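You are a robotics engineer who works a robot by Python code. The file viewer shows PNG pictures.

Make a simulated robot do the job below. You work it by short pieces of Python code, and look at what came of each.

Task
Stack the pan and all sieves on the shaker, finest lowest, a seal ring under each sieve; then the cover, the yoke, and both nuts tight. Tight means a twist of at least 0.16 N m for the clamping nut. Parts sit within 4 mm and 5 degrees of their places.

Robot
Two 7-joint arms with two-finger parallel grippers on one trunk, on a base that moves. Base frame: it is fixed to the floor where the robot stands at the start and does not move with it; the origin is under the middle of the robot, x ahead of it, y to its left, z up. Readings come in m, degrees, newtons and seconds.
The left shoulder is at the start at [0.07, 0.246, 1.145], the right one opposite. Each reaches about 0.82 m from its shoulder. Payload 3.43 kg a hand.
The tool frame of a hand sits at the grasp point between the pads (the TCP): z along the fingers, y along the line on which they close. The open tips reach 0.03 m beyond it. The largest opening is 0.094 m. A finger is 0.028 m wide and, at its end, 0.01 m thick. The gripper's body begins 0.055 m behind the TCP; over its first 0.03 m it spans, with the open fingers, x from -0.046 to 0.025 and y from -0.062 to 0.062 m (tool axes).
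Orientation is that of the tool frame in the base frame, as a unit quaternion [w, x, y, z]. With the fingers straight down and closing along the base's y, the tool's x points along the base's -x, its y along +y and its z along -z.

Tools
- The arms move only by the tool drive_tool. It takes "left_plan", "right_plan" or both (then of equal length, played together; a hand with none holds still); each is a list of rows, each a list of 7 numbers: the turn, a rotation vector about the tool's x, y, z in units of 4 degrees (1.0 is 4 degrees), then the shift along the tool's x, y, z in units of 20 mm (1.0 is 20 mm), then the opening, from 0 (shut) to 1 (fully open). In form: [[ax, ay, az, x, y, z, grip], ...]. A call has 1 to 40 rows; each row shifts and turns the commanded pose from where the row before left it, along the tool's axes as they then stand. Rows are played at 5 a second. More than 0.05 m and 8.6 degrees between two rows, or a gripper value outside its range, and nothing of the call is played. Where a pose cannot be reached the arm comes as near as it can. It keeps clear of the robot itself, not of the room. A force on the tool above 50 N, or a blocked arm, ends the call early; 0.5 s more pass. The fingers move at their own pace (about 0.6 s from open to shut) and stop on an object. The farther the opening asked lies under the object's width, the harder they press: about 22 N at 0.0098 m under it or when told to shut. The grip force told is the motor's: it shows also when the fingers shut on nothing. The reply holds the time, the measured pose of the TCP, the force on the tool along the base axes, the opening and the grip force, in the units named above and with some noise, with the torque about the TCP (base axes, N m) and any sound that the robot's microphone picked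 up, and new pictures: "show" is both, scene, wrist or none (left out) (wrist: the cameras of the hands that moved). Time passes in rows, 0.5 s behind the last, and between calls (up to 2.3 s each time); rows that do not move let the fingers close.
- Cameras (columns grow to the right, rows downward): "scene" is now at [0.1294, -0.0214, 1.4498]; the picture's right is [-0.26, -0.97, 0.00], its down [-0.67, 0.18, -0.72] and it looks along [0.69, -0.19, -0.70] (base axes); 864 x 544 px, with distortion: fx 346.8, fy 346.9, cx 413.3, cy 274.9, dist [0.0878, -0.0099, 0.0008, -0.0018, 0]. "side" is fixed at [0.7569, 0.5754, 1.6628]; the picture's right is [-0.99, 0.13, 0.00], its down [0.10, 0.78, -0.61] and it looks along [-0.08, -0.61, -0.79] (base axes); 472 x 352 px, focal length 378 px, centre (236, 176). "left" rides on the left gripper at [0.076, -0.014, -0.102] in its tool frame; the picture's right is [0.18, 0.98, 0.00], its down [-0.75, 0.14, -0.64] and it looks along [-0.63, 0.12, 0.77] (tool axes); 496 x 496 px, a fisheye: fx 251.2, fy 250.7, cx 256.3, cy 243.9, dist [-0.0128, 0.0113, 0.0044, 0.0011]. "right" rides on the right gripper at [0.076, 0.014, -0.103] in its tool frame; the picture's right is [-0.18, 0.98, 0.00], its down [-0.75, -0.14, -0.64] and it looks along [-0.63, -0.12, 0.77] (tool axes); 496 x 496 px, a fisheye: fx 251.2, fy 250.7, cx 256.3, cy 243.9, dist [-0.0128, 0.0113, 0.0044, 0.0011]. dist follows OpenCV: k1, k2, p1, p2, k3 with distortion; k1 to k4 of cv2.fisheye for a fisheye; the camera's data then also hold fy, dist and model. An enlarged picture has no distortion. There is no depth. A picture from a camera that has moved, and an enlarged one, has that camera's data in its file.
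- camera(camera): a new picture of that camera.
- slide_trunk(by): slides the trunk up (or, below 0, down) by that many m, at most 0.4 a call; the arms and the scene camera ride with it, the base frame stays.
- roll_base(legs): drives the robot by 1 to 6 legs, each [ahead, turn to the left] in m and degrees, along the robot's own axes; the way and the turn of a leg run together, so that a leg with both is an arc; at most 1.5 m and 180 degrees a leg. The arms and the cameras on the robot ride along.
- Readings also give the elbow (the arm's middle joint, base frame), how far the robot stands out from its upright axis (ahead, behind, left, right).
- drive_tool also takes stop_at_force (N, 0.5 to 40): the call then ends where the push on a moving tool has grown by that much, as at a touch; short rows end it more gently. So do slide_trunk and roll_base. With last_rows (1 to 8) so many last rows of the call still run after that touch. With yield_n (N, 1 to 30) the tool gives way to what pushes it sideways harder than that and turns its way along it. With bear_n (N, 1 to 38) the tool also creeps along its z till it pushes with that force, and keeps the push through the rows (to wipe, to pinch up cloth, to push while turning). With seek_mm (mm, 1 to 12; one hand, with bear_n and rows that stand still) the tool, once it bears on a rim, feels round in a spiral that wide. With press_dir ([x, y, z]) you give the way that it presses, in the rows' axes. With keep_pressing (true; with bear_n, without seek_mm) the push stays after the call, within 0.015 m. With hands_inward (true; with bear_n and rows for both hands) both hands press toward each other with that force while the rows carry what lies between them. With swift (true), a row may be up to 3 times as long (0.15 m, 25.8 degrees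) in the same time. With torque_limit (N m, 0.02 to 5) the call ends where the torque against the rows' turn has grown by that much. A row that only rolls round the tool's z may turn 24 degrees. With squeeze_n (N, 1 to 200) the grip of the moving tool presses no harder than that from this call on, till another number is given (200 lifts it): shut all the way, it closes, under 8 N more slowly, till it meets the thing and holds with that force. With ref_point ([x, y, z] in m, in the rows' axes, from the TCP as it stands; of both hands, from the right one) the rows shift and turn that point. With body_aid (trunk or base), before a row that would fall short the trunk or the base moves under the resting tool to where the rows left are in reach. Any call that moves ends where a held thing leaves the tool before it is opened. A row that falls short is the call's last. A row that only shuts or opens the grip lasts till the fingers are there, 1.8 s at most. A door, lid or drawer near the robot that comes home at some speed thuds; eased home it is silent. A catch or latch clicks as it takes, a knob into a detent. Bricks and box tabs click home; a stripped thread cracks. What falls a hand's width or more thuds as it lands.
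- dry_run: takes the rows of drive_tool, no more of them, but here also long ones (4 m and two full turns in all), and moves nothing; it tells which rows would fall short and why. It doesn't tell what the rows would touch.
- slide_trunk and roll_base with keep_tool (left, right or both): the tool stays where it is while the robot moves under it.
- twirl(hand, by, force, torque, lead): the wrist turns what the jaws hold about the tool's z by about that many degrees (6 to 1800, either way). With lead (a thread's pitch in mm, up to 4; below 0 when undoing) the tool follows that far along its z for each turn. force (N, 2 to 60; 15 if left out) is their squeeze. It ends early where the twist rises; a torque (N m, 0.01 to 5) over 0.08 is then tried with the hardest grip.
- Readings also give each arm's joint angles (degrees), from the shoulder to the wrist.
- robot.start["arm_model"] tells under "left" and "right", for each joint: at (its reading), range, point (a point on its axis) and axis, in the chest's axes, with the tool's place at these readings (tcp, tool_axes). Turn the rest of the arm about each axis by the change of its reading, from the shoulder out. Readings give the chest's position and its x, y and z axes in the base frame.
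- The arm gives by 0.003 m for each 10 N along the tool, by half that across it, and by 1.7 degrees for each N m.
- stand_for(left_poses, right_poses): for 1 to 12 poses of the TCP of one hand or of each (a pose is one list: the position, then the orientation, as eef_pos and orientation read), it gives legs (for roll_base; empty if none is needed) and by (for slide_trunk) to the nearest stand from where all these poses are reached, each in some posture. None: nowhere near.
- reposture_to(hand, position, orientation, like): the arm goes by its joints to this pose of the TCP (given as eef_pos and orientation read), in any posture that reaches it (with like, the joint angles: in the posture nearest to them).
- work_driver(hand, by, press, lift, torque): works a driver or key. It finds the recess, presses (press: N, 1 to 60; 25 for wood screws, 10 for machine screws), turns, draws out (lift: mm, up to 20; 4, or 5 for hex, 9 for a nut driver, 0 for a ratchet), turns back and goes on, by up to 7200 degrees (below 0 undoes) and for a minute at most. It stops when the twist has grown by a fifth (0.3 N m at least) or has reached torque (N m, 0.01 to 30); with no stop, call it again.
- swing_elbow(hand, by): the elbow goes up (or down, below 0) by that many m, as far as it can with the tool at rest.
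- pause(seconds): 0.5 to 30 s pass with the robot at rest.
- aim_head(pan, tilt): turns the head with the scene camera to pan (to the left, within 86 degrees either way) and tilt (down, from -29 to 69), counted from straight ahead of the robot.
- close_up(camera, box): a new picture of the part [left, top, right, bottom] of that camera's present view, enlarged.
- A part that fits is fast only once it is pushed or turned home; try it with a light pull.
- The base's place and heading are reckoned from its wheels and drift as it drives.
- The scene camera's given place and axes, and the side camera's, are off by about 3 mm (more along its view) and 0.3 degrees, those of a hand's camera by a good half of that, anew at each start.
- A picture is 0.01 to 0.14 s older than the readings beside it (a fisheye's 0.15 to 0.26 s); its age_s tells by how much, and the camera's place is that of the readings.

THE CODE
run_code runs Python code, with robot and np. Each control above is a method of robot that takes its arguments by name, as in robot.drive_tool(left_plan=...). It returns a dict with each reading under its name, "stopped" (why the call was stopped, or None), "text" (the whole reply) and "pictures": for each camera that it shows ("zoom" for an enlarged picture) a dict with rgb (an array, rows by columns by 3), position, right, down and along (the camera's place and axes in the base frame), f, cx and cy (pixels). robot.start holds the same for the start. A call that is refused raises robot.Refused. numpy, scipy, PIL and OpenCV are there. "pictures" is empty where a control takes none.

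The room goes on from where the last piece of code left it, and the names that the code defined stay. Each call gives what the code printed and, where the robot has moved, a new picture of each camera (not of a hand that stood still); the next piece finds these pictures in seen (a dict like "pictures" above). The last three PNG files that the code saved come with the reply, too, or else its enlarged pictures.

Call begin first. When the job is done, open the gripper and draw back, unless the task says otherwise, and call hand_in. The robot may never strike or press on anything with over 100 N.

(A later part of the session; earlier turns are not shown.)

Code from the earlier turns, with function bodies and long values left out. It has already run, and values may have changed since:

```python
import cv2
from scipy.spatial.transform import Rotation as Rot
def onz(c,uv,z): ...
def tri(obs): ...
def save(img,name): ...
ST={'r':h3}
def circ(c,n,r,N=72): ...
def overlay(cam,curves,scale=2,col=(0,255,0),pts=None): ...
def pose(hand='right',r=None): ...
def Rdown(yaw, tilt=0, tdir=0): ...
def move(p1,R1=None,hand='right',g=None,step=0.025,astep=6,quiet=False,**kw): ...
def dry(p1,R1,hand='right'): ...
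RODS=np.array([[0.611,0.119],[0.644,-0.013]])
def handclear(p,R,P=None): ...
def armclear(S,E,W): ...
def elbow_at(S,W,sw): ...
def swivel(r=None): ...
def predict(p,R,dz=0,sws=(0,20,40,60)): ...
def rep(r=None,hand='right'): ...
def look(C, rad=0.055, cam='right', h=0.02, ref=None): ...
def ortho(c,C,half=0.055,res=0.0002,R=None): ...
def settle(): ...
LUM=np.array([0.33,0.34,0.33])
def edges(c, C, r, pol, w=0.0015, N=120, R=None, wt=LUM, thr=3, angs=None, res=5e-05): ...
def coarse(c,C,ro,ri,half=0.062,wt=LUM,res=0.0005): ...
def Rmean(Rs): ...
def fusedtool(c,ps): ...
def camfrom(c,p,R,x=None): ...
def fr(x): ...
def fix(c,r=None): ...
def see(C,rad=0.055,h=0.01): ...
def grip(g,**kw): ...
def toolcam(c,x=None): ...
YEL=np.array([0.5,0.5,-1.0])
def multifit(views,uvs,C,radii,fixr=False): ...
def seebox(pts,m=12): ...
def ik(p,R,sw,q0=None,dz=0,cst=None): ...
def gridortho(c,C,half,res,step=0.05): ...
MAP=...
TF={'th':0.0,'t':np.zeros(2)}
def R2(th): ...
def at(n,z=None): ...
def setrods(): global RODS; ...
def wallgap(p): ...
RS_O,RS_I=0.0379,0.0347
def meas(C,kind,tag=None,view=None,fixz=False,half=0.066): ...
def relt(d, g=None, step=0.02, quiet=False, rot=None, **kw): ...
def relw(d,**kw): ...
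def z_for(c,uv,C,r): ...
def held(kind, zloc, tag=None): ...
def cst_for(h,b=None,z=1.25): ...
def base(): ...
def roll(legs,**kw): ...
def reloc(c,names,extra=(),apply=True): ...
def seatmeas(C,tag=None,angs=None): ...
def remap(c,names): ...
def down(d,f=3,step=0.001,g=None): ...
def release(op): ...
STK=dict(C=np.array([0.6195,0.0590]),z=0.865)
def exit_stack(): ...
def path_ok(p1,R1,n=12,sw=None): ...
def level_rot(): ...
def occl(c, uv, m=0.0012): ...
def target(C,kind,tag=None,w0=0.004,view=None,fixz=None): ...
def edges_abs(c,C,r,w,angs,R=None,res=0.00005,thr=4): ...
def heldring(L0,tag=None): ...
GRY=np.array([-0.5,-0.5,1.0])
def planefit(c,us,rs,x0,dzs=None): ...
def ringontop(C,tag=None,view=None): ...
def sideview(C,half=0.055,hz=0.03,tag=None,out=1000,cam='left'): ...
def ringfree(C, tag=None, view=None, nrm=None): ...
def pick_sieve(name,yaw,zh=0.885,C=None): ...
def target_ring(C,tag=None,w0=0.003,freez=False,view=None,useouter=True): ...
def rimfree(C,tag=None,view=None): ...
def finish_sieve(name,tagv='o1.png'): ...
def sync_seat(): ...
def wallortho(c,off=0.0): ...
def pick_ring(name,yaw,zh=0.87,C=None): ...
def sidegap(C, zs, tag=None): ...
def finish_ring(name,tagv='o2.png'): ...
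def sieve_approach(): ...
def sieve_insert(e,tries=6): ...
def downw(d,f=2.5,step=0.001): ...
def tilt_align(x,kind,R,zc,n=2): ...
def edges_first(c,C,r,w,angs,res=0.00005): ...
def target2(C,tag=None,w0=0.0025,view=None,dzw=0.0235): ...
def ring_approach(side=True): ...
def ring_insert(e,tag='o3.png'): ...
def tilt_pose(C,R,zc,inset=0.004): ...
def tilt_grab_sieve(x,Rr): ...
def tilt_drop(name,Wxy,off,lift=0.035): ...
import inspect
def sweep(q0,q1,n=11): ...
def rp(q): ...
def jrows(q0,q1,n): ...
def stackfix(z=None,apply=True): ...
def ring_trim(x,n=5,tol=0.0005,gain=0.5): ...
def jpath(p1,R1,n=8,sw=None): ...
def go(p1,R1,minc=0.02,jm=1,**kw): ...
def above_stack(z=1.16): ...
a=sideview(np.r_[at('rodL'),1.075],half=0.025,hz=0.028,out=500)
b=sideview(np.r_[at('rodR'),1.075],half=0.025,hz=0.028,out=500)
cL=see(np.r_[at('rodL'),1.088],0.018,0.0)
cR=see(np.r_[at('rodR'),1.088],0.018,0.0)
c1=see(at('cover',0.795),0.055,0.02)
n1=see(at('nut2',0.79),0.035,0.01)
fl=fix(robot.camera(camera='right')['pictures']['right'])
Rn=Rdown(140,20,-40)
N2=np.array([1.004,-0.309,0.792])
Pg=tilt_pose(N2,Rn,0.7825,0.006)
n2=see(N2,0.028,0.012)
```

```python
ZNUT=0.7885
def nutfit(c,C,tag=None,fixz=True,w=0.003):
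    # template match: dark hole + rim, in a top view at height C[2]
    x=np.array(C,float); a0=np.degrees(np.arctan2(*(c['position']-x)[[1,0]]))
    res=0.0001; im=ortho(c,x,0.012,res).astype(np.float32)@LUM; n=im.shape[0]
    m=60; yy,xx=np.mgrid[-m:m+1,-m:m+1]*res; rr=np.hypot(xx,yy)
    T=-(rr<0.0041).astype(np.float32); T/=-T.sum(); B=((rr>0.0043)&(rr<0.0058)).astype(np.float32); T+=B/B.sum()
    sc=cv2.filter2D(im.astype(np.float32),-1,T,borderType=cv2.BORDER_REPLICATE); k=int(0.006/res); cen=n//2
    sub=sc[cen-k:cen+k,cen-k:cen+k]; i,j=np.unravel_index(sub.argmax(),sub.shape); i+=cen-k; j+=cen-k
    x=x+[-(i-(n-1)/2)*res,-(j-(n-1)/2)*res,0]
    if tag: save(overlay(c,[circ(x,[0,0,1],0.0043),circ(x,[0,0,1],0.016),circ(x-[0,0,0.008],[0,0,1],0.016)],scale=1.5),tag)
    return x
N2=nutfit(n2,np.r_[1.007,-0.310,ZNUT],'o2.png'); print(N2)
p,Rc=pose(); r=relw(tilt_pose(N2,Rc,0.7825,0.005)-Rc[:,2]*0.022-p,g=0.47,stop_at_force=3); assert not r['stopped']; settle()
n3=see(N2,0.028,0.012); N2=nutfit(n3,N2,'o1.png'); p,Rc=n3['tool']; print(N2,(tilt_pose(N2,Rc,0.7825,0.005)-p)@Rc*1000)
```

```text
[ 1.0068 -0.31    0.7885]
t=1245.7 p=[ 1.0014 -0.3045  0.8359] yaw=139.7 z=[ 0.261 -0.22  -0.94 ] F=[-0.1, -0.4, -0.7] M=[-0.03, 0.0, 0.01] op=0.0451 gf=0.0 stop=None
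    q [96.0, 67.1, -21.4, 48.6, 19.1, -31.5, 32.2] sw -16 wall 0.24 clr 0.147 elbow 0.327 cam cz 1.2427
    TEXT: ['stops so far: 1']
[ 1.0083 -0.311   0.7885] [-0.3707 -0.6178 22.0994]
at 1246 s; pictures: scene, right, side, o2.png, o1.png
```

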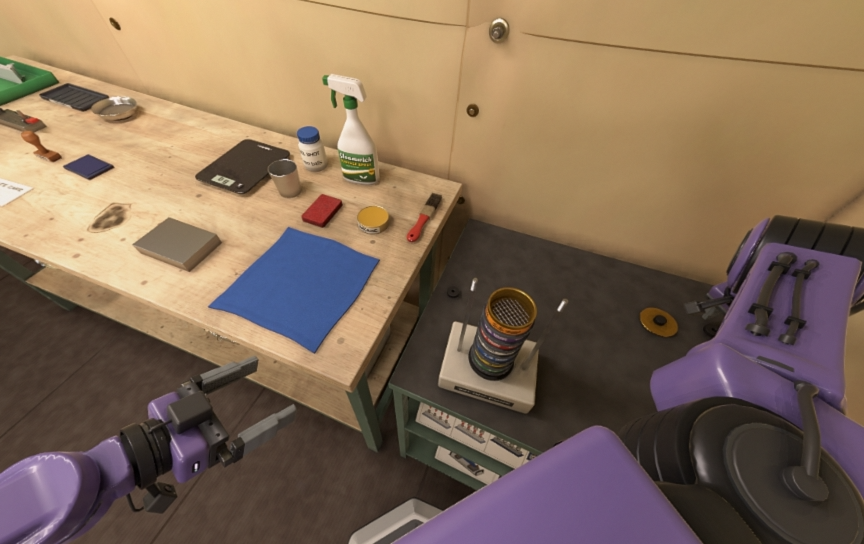

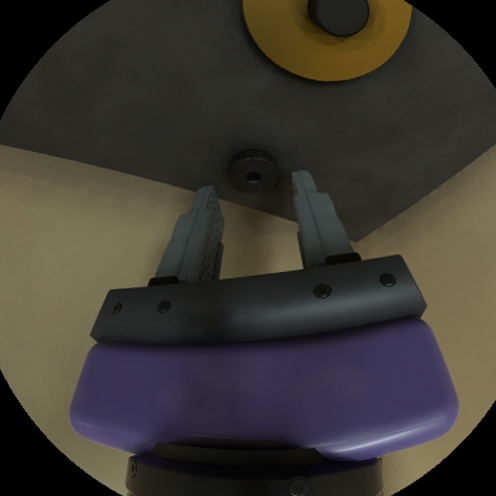

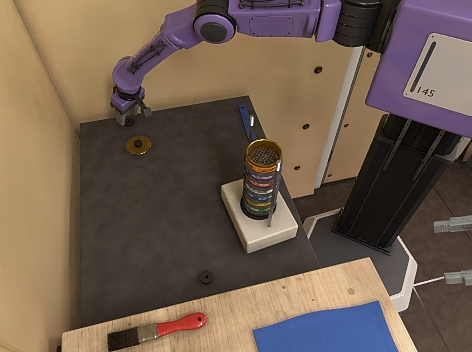

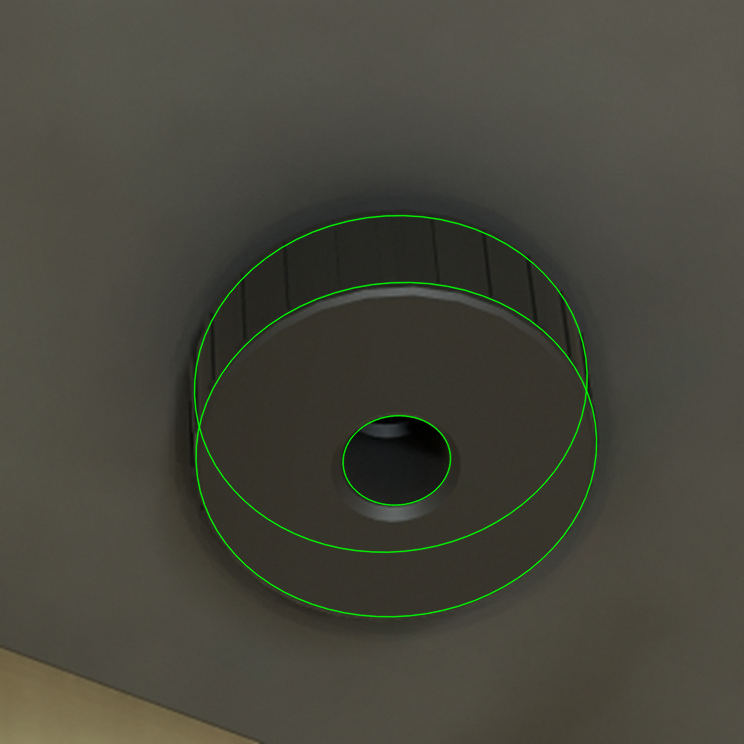

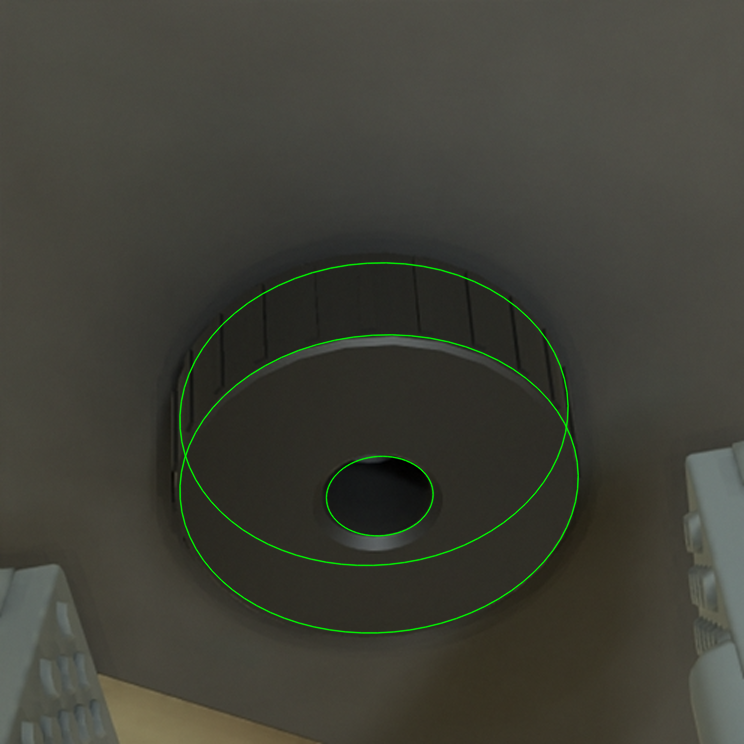

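```python
r=relt([0.0005,-0.0005,0.018],stop_at_force=3,step=0.006); assert not r['stopped']; settle()
downw(0.010,f=2.5); relw([0,0,0.0007],quiet=True); settle()
n4=see(N2,0.028,0.012); Nn=nutfit(n4,np.r_[N2[:2],0.79],'o2.png'); p,Rc=n4['tool']; print(Nn,(Nn-p)@Rc*1000)
grip(0.0,squeeze_n=15); settle(); rep()
assert 0.028<ST['r']['right_opening']<0.036
p0=pose()[0]; off=Nn-p0
relw([0,0,0.012],step=0.004,quiet=True); settle()
n5=see(Nn+[0,0,0.012],0.028,0.012); nutfit(n5,Nn+[0,0,0.012],'o1.png')
```

```text
t=1248.1 p=[ 1.0052 -0.3093  0.8177] yaw=139.8 z=[ 0.261 -0.221 -0.94 ] F=[-0.6, 1.1, 0.2] M=[0.01, 0.01, -0.04] op=0.0451 gf=0.1 stop=None
    q [82.1, 67.9, -9.9, 41.2, 21.3, -34.0, 32.8] sw -17 wall 0.24 clr 0.133 elbow 0.333 cam cz 1.2427
    TEXT: ['stops so far: 1']
t=1251.1 p=[ 1.0041 -0.3074  0.8133] yaw=139.8 z=[ 0.261 -0.221 -0.94 ] F=[0.6, 0.1, 1.0] M=[-0.03, 0.01, 0.01] op=0.0451 gf=0.0 stop=stopped in row 10 (right hand): the force on the tool changed by as much as was asked; the commanded pose now lies on the row's line, as far along as the tool got
    q [78.7, 67.5, -7.4, 39.7, 22.2, -34.2, 32.8] sw -19 wall 0.24 clr 0.131 elbow 0.331 cam cz 1.2426
    TEXT: ['stops so far: 1', "stopped in row 10 (right hand): the force on the tool changed by as much as was asked; the commanded pose now lies on the row's line, as far along as the tool got"]
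[ 1.0075 -0.3108  0.79  ] [ 4.2974 -0.5185 23.4472]
t=1253.6 p=[ 1.0043 -0.308   0.8143] yaw=139.8 z=[ 0.261 -0.221 -0.94 ] F=[-0.3, 0.4, 0.8] M=[0.02, 0.0, 0.0] op=0.031 gf=14.2 stop=None
    q [79.3, 67.5, -7.8, 40.2, 22.0, -34.0, 32.8] sw -19 wall 0.24 clr 0.132 elbow 0.332 cam cz 1.2427
    TEXT: ['stops so far: 1']
at 1256 s; pictures: scene, right, side, o2.png, o1.png
```

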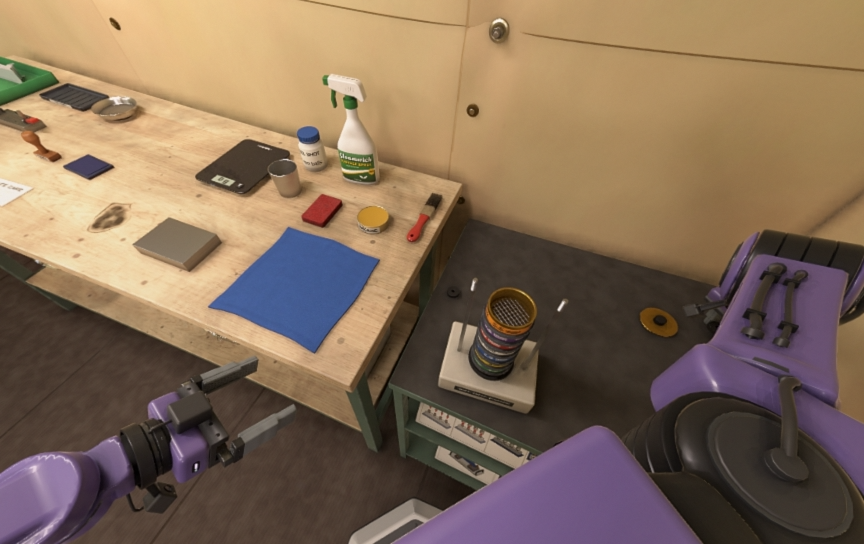

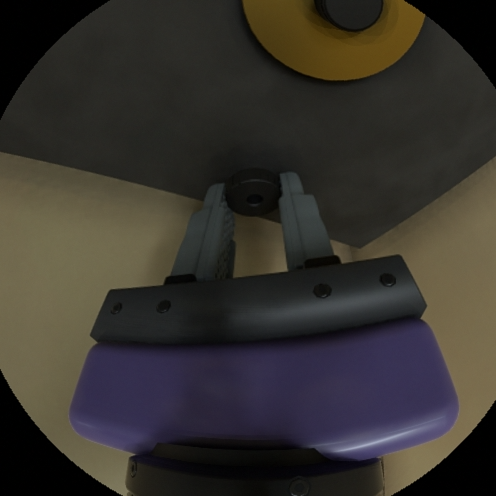

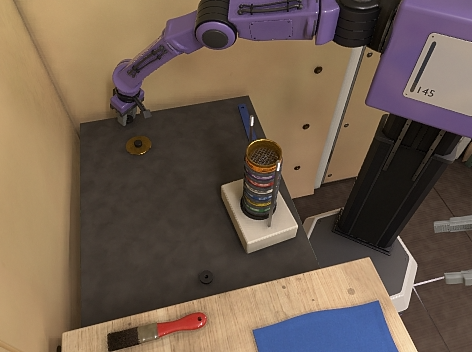

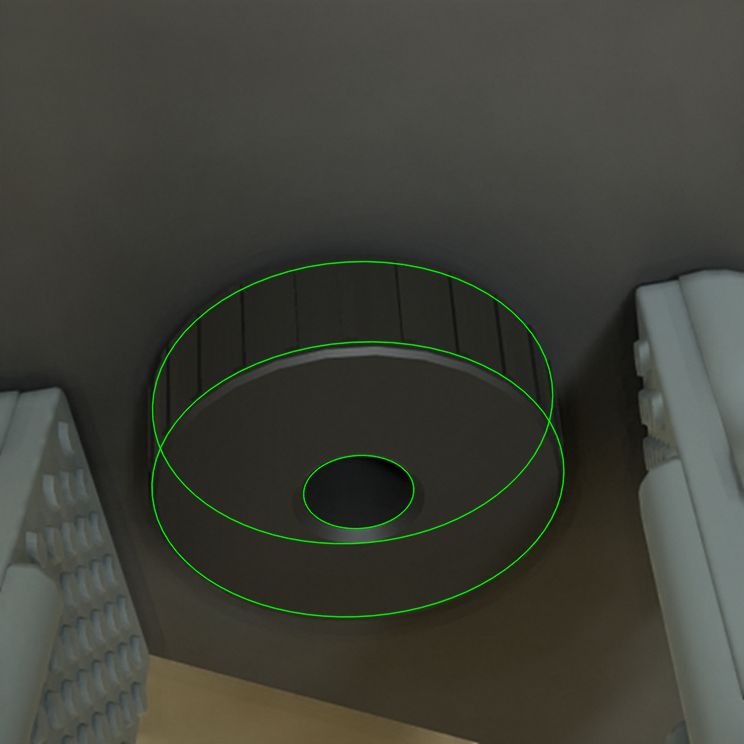

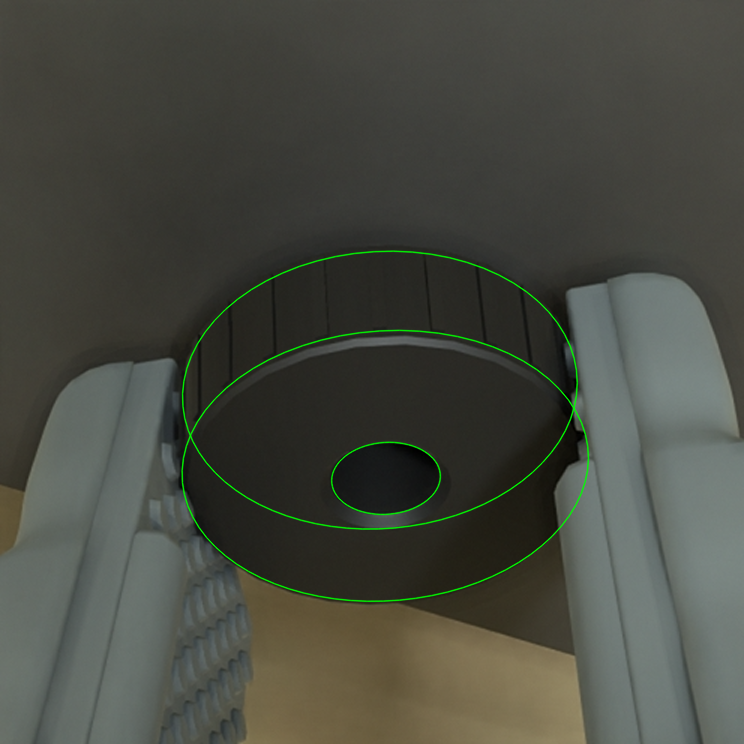

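```python
relw([0,0,0.035],step=0.01,quiet=True); p,R=pose()
for dy in (0,-20,-40):
  for W in ((0.82,-0.20),(0.86,-0.20)):
    Rz=Rot.from_rotvec([0,0,np.radians(dy)]).as_matrix(); P=np.r_[at(W)-(Rz@off)[:2],0.82]
    print(dy,W,jpath(P,Rz@R)[[2,4,6,7]].tolist())
```

```text
0 (0.82, -0.2) [[118.0, 58.0, -40.0, 73.0, 20.0, -18.0, 26.0], [121.0, 52.0, -41.0, 88.0, 28.0, -7.0, 15.0], [120.0, 46.0, -38.0, 100.0, 172.0, -4.0, -125.0], [119.0, 43.0, -36.0, 105.0, 187.0, -9.0, -135.0]]
0 (0.86, -0.2) [[115.0, 59.0, -38.0, 69.0, 19.0, -21.0, 28.0], [118.0, 53.0, -39.0, 82.0, 19.0, -11.0, 27.0], [118.0, 47.0, -37.0, 92.0, 24.0, -3.0, 23.0], [117.0, 45.0, -35.0, 97.0, 6.0, 1.0, 41.0]]
-20 (0.82, -0.2) [[117.0, 58.0, -39.0, 72.0, 14.0, -20.0, 39.0], [119.0, 51.0, -39.0, 86.0, 1.0, -11.0, 57.0], [118.0, 45.0, -36.0, 97.0, -36.0, -6.0, 102.0], [117.0, 42.0, -34.0, 102.0, -67.0, -5.0, 138.0]]
-20 (0.86, -0.2) [[114.0, 59.0, -37.0, 68.0, 13.0, -23.0, 41.0], [116.0, 52.0, -37.0, 80.0, 3.0, -16.0, 57.0], [115.0, 46.0, -35.0, 89.0, -13.0, -12.0, 82.0], [114.0, 43.0, -33.0, 92.0, -22.0, -11.0, 96.0]]
-40 (0.82, -0.2) [[115.0, 58.0, -38.0, 70.0, 9.0, -23.0, 51.0], [117.0, 51.0, -38.0, 83.0, -5.0, -18.0, 78.0], [116.0, 45.0, -35.0, 93.0, -17.0, -16.0, 105.0], [115.0, 42.0, -33.0, 97.0, -20.0, -16.0, 116.0]]
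-40 (0.86, -0.2) [[113.0, 59.0, -36.0, 66.0, 9.0, -25.0, 52.0], [114.0, 52.0, -35.0, 77.0, -2.0, -22.0, 76.0], [113.0, 46.0, -33.0, 84.0, -8.0, -22.0, 99.0], [112.0, 44.0, -31.0, 87.0, -9.0, -23.0, 109.0]]
at 1258 s; pictures: scene, right, side
```

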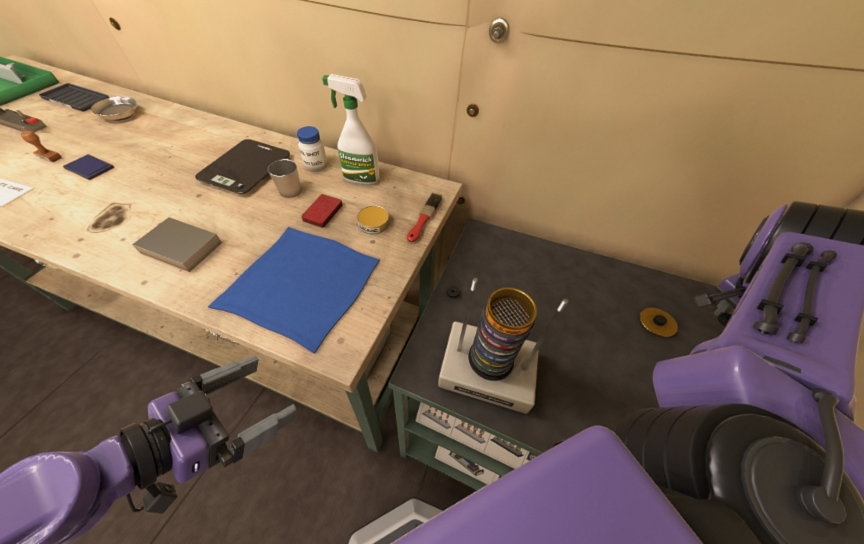

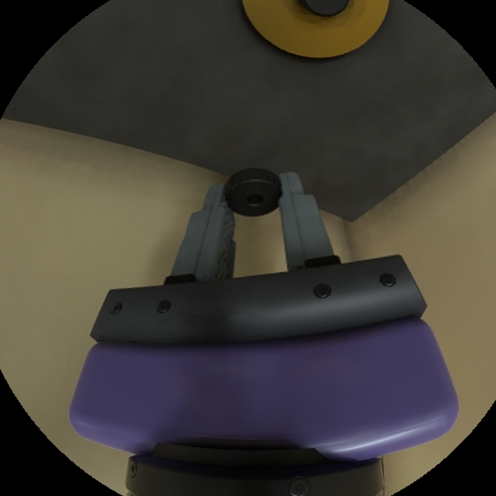

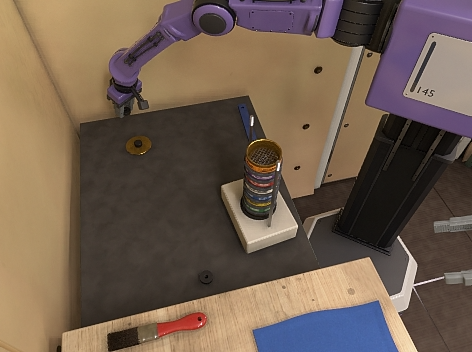

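```python
Rz=Rot.from_rotvec([0,0,np.radians(-40)]).as_matrix(); Wn=(0.85,-0.20); p,R=pose(); Rr=Rz@R; o2=Rz@off
go(np.r_[at(Wn)-o2[:2],p[2]],Rr,step=0.018)
go(np.r_[at(Wn)-o2[:2],0.8143+0.009],Rr,step=0.01,stop_at_force=3,quiet=True); settle()
downw(0.016); release(0.05)
relt([0,0,-0.06],step=0.012,quiet=True); settle()
c=see(at(Wn,0.79),0.028,0.012); X=nutfit(c,at(Wn,0.79),'o1.png'); MAP['nut2']=tuple(R2(-TF['th'])@(X[:2]-TF['t'])); print(MAP['nut2'])
p,R=pose(); go(np.r_[0.90,-0.12,0.97],Rdown(170))
print(predict(at('nut1',0.81),Rdown(200),sws=(0,20,40)),predict(at('nut1',0.81),Rdown(140),sws=(0,20,40)),predict(at('nut1',0.81),Rdown(250),sws=(0,20,40)))
```

```text
joint margin [ 49.  63. 106.  49. 149. 136.  66.] min|q6| 22.0
  path (0.183, 0.111, 0.224)
t=1260.8 p=[ 0.8555 -0.174   0.8585] yaw=100.0 z=[ 0.064 -0.334 -0.94 ] F=[-0.8, 0.1, 0.1] M=[-0.01, 0.04, -0.02] op=0.031 gf=14.8 stop=None
    q [110.9, 29.6, -42.5, 95.1, 36.8, -23.8, 72.5] sw -34 wall 0.41 clr 0.102 fore 0.18 wrist cz 1.2427
    TEXT: ['stops so far: 1']
  joint margin [ 60.  53. 105.  49. 128. 141.  96.] min|q6| 22.0
  path (0.18, 0.068, 0.367)
t=1267.0 p=[ 0.8581 -0.1768  0.8131] yaw=99.6 z=[ 0.051 -0.337 -0.94 ] F=[0.2, -0.3, 0.3] M=[-0.01, -0.01, -0.02] op=0.031 gf=14.9 stop=stopped in row 15 (right hand): the force on the tool changed by as much as was asked; the commanded pose now lies on the row's line, as far along as the tool got
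    q [101.4, 32.5, -36.8, 87.5, 37.6, -23.5, 74.9] sw -36 wall 0.41 clr 0.082 fore 0.186 wrist cz 1.2426
    TEXT: ['stops so far: 1', "stopped in row 15 (right hand): the force on the tool changed by as much as was asked; the commanded pose now lies on the row's line, as far along as the tool got"]
t=1268.2 p=[ 0.8571 -0.1768  0.8141] yaw=99.5 z=[ 0.05  -0.337 -0.94 ] F=[0.5, 0.5, 0.3] M=[0.03, -0.02, -0.01] op=0.05 gf=0.1 stop=None
    q [101.6, 32.6, -36.8, 87.8, 37.5, -23.2, 74.7] sw -36 wall 0.41 clr 0.083 fore 0.185 wrist cz 1.2427
    TEXT: ['stops so far: 1']
(np.float64(0.8496491046286374), np.float64(-0.2000432716807662))
  joint margin [ 46.  48.  91.  46. 101. 108. 113.] min|q6| 27.0
  path (0.152, 0.08, 0.372)
t=1274.1 p=[ 0.8993 -0.1186  0.9693] yaw=169.9 z=[ 0.006 -0.001 -1.   ] F=[0.4, -0.2, 0.1] M=[-0.02, 0.02, 0.02] op=0.05 gf=0.0 stop=None
    q [147.4, 41.3, -47.3, 91.1, 13.0, -44.1, 19.4] sw -1 wall 0.30 clr 0.207 fore 0.17 cam cz 1.2427
    TEXT: ['stops so far: 1']
['reach 0.549', (np.float64(0.081), 'cam'), (0, (np.float64(0.046), 'fore')), (20, (np.float64(0.059), 'fore')), (40, (np.float64(0.063), 'elbow'))] ['reach 0.549', (np.float64(0.118), 'body'), (0, (np.float64(0.046), 'fore')), (20, (np.float64(0.059), 'fore')), (40, (np.float64(0.063), 'elbow'))] ['reach 0.549', (np.float64(0.09), 'cam'), (0, (np.float64(0.046), 'fore')), (20, (np.float64(0.059), 'fore')), (40, (np.float64(0.063), 'elbow'))]
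at 1274 s; pictures: scene, right, side, o1.png
```

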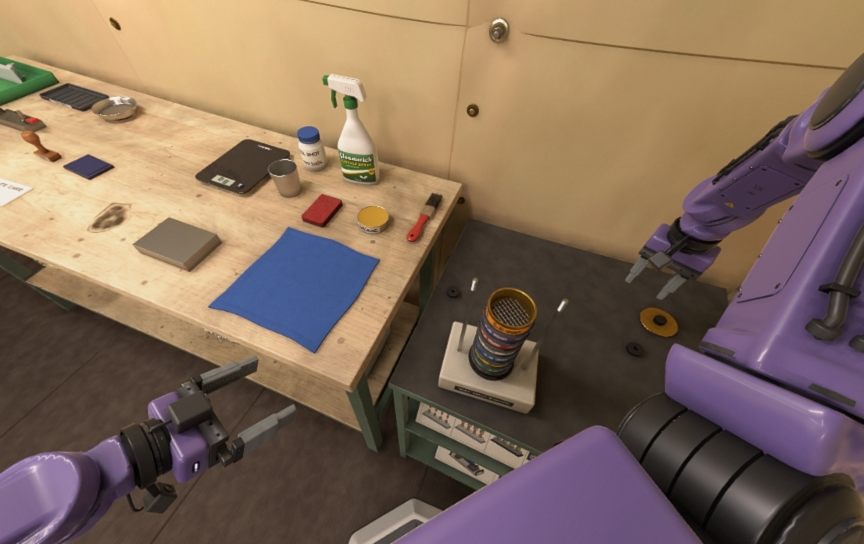

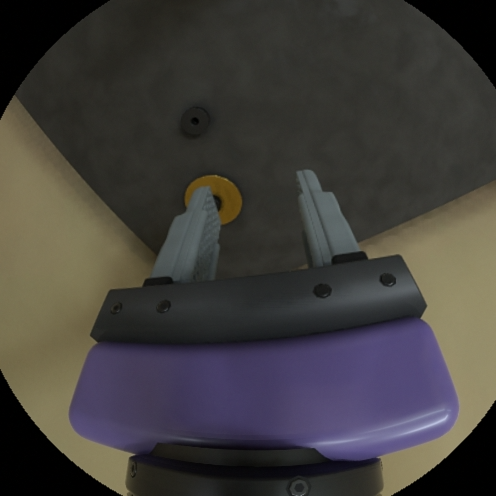

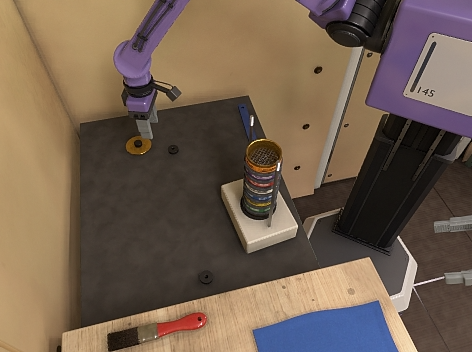

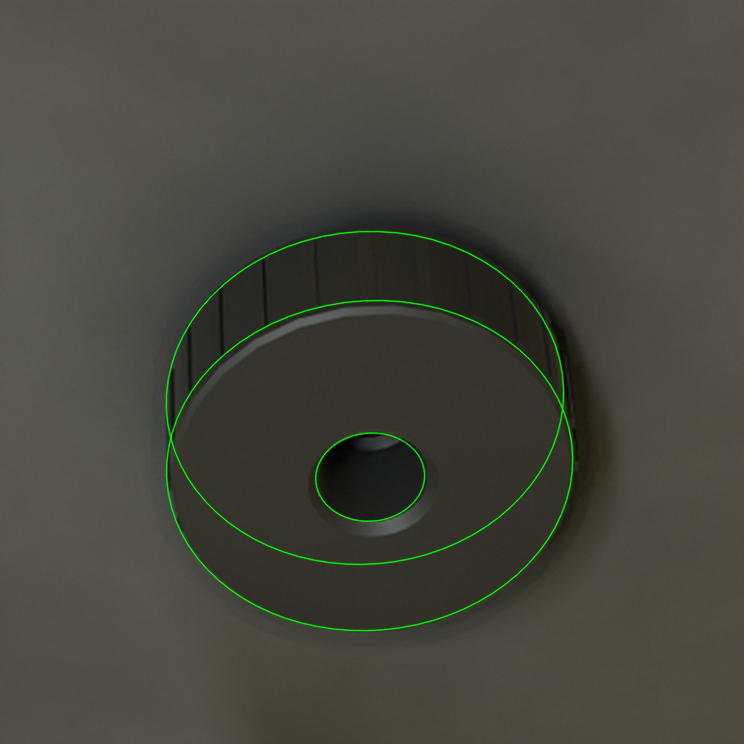

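```python
sd=seen['side']
print(onz(sd,np.array([[372,258.],[250,286.],[206,297.],[62,331.]]),0.90), onz(sd,np.array([[206,276.]]),0.79))
b=base(); N1=at('nut1',0.81)
for h in (58.6,66,75,85):
    a=np.radians(h); S=np.r_[b[0]+0.07*np.cos(a)+0.246*np.sin(a),b[1]+0.07*np.sin(a)-0.246*np.cos(a),1.243]
    for R in (Rdown(270),):
        W=N1-R[:,2]*0.19
        print(h,S.round(3),round(np.linalg.norm(W-S),3),[(sw,float(armclear(S,elbow_at(S,W,sw),W)[0])) for sw in (-60,-40,-20,0,20,40,60)],handclear(N1,R))
print(jpath(N1+[0,0,0.15],Rdown(270)))
```

```text
[[0.4147 0.2522 0.9   ]
 [0.6889 0.2801 0.9   ]
 [0.7817 0.2915 0.9   ]
 [1.0638 0.322  0.9   ]] [[0.7811 0.199  0.79  ]]
58.6 [ 0.422 -0.113  1.243] 0.554 [(-60, -0.0), (-40, 0.013), (-20, 0.028), (0, 0.043), (20, 0.056), (40, 0.058), (60, 0.034)] (np.float64(0.119), 'body')
66 [ 0.428 -0.081  1.243] 0.529 [(-60, 0.022), (-40, 0.032), (-20, 0.045), (0, 0.057), (20, 0.068), (40, 0.076), (60, 0.049)] (np.float64(0.119), 'body')
75 [ 0.431 -0.04   1.243] 0.504 [(-60, 0.045), (-40, 0.053), (-20, 0.062), (0, 0.07), (20, 0.077), (40, 0.083), (60, 0.059)] (np.float64(0.119), 'body')
85 [0.426 0.004 1.243] 0.484 [(-60, 0.068), (-40, 0.073), (-20, 0.077), (0, 0.081), (20, 0.083), (40, 0.084), (60, 0.062)] (np.float64(0.119), 'body')
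[[148.  41. -47.  91.  13. -44.  19.]
 [145.  36. -42.  96.  13. -41.  10.]
 [142.  32. -36.  98.  12. -39.   2.]
 [140.  27. -30.  99.  12. -39.  -5.]
 [137.  23. -24.  98.  12. -39. -12.]
 [133.  18. -18.  96.  12. -41. -19.]
 [130.  14. -13.  91.  13. -43. -26.]
 [126.  10.  -8.  85.  14. -47. -33.]]
at 1274 s; pictures: none, as the robot has not moved
```

```python
roll([[0,7.5]],keep_tool='right')
go(np.r_[0.86,0.10,1.02],Rdown(230),quiet=True)
go(np.r_[at('nut1'),1.0],Rdown(260)); settle()
c=see(at('nut1',0.79),0.04,0.012); save(gridortho(c,at('nut1',0.79),0.04,0.0002,0.01),'o1.png')
fl=fix(robot.camera(camera='right')['pictures']['right'])
save(overlay(fl,[np.array([np.r_[a,0.85],np.r_[a,1.0],np.r_[a,1.096]]) for a in RODS]+[circ(np.r_[at('seat'),1.047],[0,0,1],0.038)],scale=1.6),'o2.png')
```

```text
t=1276.5 p=[ 0.8996 -0.1162  0.9687] yaw=170.5 z=[ 0.006  0.003 -1.   ] F=[0.3, 0.1, 0.3] M=[-0.01, 0.01, 0.03] op=0.05 gf=0.1 stop=None
    q [156.8, 45.7, -61.9, 92.4, 15.1, -43.4, 13.2] sw -2 wall 0.32 clr 0.195 upper 0.169 cam cz 1.2427
    TEXT: ['stops so far: 1']
    base [0.1771, -0.0397, 66.5] [0.438, 0.272, 0.59, 0.746]
  joint margin [ 15.  50.  89.  46. 148. 115. 155.] min|q6| 43.0
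  path (0.114, 0.175, 0.279)
  joint margin [ 22.  44. 117.  47. 160. 115. 154.] min|q6| 47.0
  path (0.106, 0.146, 0.361)
t=1281.6 p=[0.7716 0.2376 1.0015] yaw=260.0 z=[-0.002 -0.001 -1.   ] F=[0.2, -0.4, 0.6] M=[0.0, 0.03, 0.01] op=0.05 gf=0.1 stop=None
    q [139.8, 23.2, -12.3, 95.3, -1.2, -47.6, -15.6] sw 9 wall 0.47 clr 0.148 fore 0.107 cam cz 1.2426
    TEXT: ['stops so far: 1']
at 1282 s; pictures: scene, right, left, side, o1.png, o2.png
```

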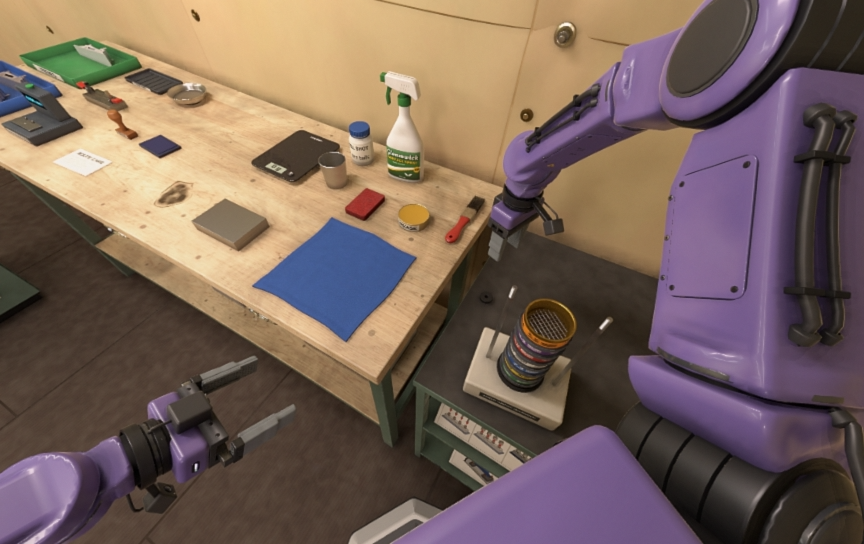

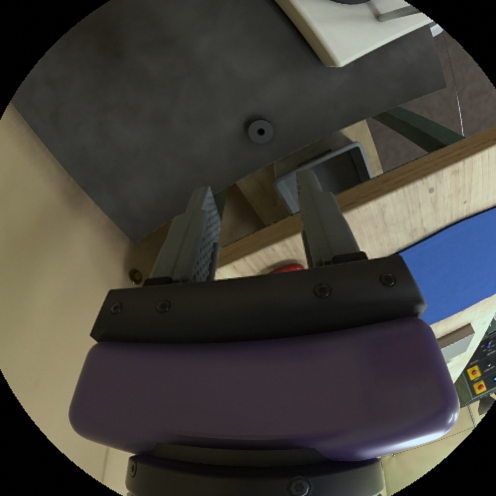

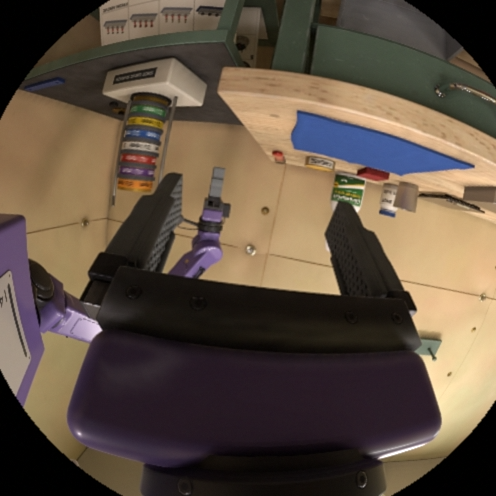

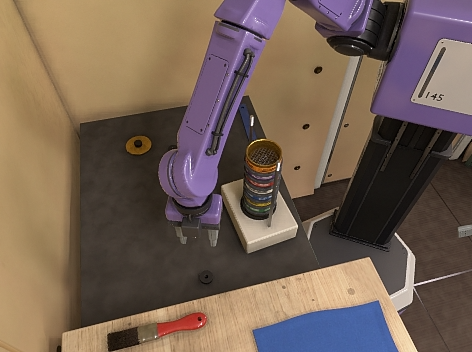

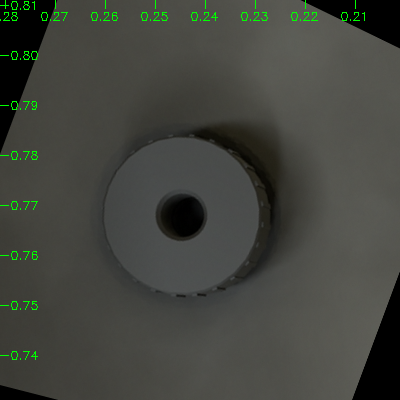

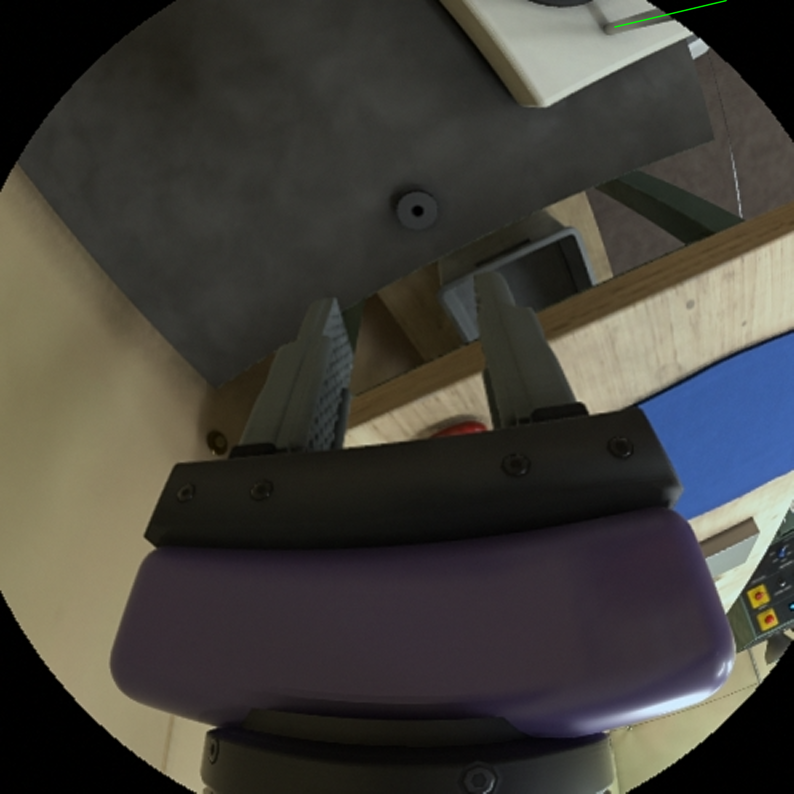

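```python
be=onz(fl,np.array([[560,335.],[790,236.],[360,425.]])/1.6,0.90); print(be)
N1=nutfit(c,np.r_[0.768,0.245,0.79]); print(N1)
assert be[0,1]-N1[1]>0.075
def pick_nut(N1,yaw,zs=(0.93,0.88,0.845)):
    for z in zs:
        r=move(np.r_[N1[:2],z],Rdown(yaw),g=0.5,stop_at_force=4); assert not r['stopped']
        sw,S,E,W=swivel(); assert armclear(S,E,W)[0]>0.035
    settle()
    for gap in (0.0345,):
        c=see(N1,0.028,0.012); N1=nutfit(c,N1); p,R=c['tool']; loc=R.T@(N1-p); print(N1,loc*1000)
        relt([loc[0],loc[1],loc[2]-gap],quiet=True,step=0.008); settle()
    for k in range(3):
        c=see(N1,0.028,0.012); N1=nutfit(c,N1); p,R=c['tool']; loc=R.T@(N1-p); print(N1,loc*1000)
        if np.hypot(*loc[:2])<0.0007 or k==2: break
        relt([loc[0]*0.6,loc[1]*0.6,0],quiet=True); settle()
    r=down(0.018,f=2.5); settle()
    c=see(N1,0.028,0.012); N1=nutfit(c,N1,'o2.png'); p,R=c['tool']; loc=R.T@(N1-p); print(N1,loc*1000); assert loc[2]<0.023
    return N1,loc
N1,loc=pick_nut(N1,262)
relt([0,0,-0.0008],quiet=True); grip(0.0,squeeze_n=15); settle(); rep()
assert 0.028<ST['r']['right_opening']<0.036
relt([0,0,-0.02],step=0.006); settle()
n5=see(N1+[0,0,0.02],0.028,0.012); nutfit(n5,N1+[0,0,0.02],'o1.png')
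```

```text
[[0.7027 0.3165 0.9   ]
 [0.5141 0.2875 0.9   ]
 [0.8488 0.3438 0.9   ]]
[0.7678 0.2445 0.79  ]
Traceback (most recent call last):
  File "code136", line 3, in <module>
    assert be[0,1]-N1[1]>0.075
           ^^^^^^^^^^^^^^^^^^^
AssertionError
at 1282 s; pictures: none, as the robot has not moved
```

```python
def pick_nut(N1,yaw,zs=(0.93,0.88,0.845)):
    for z in zs:
        r=move(np.r_[N1[:2],z],Rdown(yaw),g=0.5,stop_at_force=4); assert not r['stopped']
        sw,S,E,W=swivel(); assert armclear(S,E,W)[0]>0.035
    settle()
    for gap in (0.0345,):
        c=see(N1,0.028,0.012); N1=nutfit(c,N1); p,R=c['tool']; loc=R.T@(N1-p); print(N1,loc*1000)
        relt([loc[0],loc[1],loc[2]-gap],quiet=True,step=0.008); settle()
    for k in range(3):
        c=see(N1,0.028,0.012); N1=nutfit(c,N1); p,R=c['tool']; loc=R.T@(N1-p); print(N1,loc*1000)
        if np.hypot(*loc[:2])<0.0007 or k==2: break
        relt([loc[0]*0.6,loc[1]*0.6,0],quiet=True); settle()
    r=down(0.018,f=2.5); settle()
    c=see(N1,0.028,0.012); N1=nutfit(c,N1,'o2.png'); p,R=c['tool']; loc=R.T@(N1-p); print(N1,loc*1000); assert loc[2]<0.023
    return N1,loc
N1,loc=pick_nut(N1,272)
relt([0,0,-0.0008],quiet=True); grip(0.0,squeeze_n=15); settle(); rep()
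assert 0.028<ST['r']['right_opening']<0.036
relt([0,0,-0.02],step=0.006); settle()
n5=see(N1+[0,0,0.02],0.028,0.012); nutfit(n5,N1+[0,0,0.02],'o1.png')
```

```text
t=1285.8 p=[0.7688 0.247  0.9308] yaw=271.9 z=[ 0.006  0.003 -1.   ] F=[0.0, 0.5, -0.7] M=[-0.01, 0.03, 0.0] op=0.0468 gf=0.1 stop=None
    q [128.1, 26.0, -7.1, 90.9, -7.4, -39.8, -25.8] sw 9 wall 0.49 clr 0.111 fore 0.12 body cz 1.2426
    TEXT: ['stops so far: 1']
t=1288.3 p=[0.768  0.2438 0.8782] yaw=271.8 z=[-0.004 -0.001 -1.   ] F=[0.6, -1.1, 0.1] M=[0.0, -0.01, -0.01] op=0.0468 gf=0.1 stop=None
    q [119.1, 26.8, -4.4, 86.5, -8.0, -35.8, -27.3] sw 10 wall 0.50 clr 0.09 fore 0.118 body cz 1.2426
    TEXT: ['stops so far: 1']
t=1290.1 p=[0.7659 0.2425 0.846 ] yaw=272.3 z=[-0.003 -0.003 -1.   ] F=[-0.8, 0.6, -0.7] M=[-0.03, -0.02, -0.02] op=0.0468 gf=0.0 stop=None
    q [112.9, 27.3, -2.4, 83.0, -8.4, -33.4, -28.7] sw 9 wall 0.51 clr 0.077 fore 0.116 body cz 1.2426
    TEXT: ['stops so far: 1']
[0.7672 0.2448 0.79  ] [-1.9219 -1.6094 55.9627]
[0.7679 0.2451 0.79  ] [ 1.5218  0.6827 34.5546]
[0.7683 0.2451 0.79  ] [ 1.0304 -0.0631 34.3367]
[0.7682 0.245  0.79  ] [ 0.9758 -0.0173 34.3354]
t=1298.8 p=[0.7673 0.2452 0.8113] yaw=272.3 z=[-0.003 -0.003 -1.   ] F=[0.1, 0.5, -0.2] M=[-0.02, 0.01, -0.01] op=0.0468 gf=0.0 stop=stopped in row 18 (right hand): the force on the tool changed by as much as was asked; the commanded pose now lies on the row's line, as far along as the tool got
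    q [105.5, 27.4, 0.4, 77.3, -8.1, -32.2, -29.7] sw 8 wall 0.52 clr 0.063 fore 0.118 body cz 1.2426
    TEXT: ['stops so far: 1', "stopped in row 18 (right hand): the force on the tool changed by as much as was asked; the commanded pose now lies on the row's line, as far along as the tool got"]
[0.7674 0.2453 0.79  ] [ 0.2792  0.3295 20.2745]
t=1301.9 p=[0.7664 0.2439 0.8101] yaw=272.3 z=[ 0. -0. -1.] F=[0.9, 1.9, 0.6] M=[0.0, 0.03, 0.03] op=0.029 gf=13.9 stop=None
    q [105.8, 27.3, 0.2, 77.8, -8.3, -31.5, -29.8] sw 8 wall 0.51 clr 0.062 fore 0.117 body cz 1.2426
    TEXT: ['stops so far: 1']
t=1303.5 p=[0.766  0.2456 0.8316] yaw=272.3 z=[ 0. -0. -1.] F=[-1.1, -0.7, 0.3] M=[0.02, 0.04, -0.01] op=0.029 gf=13.0 stop=None
    q [109.9, 27.2, -1.3, 80.8, -8.4, -32.4, -29.2] sw 8 wall 0.51 clr 0.07 fore 0.117 body cz 1.2426
    TEXT: ['stops so far: 1']
at 1304 s; pictures: scene, right, side, o2.png, o1.png
```

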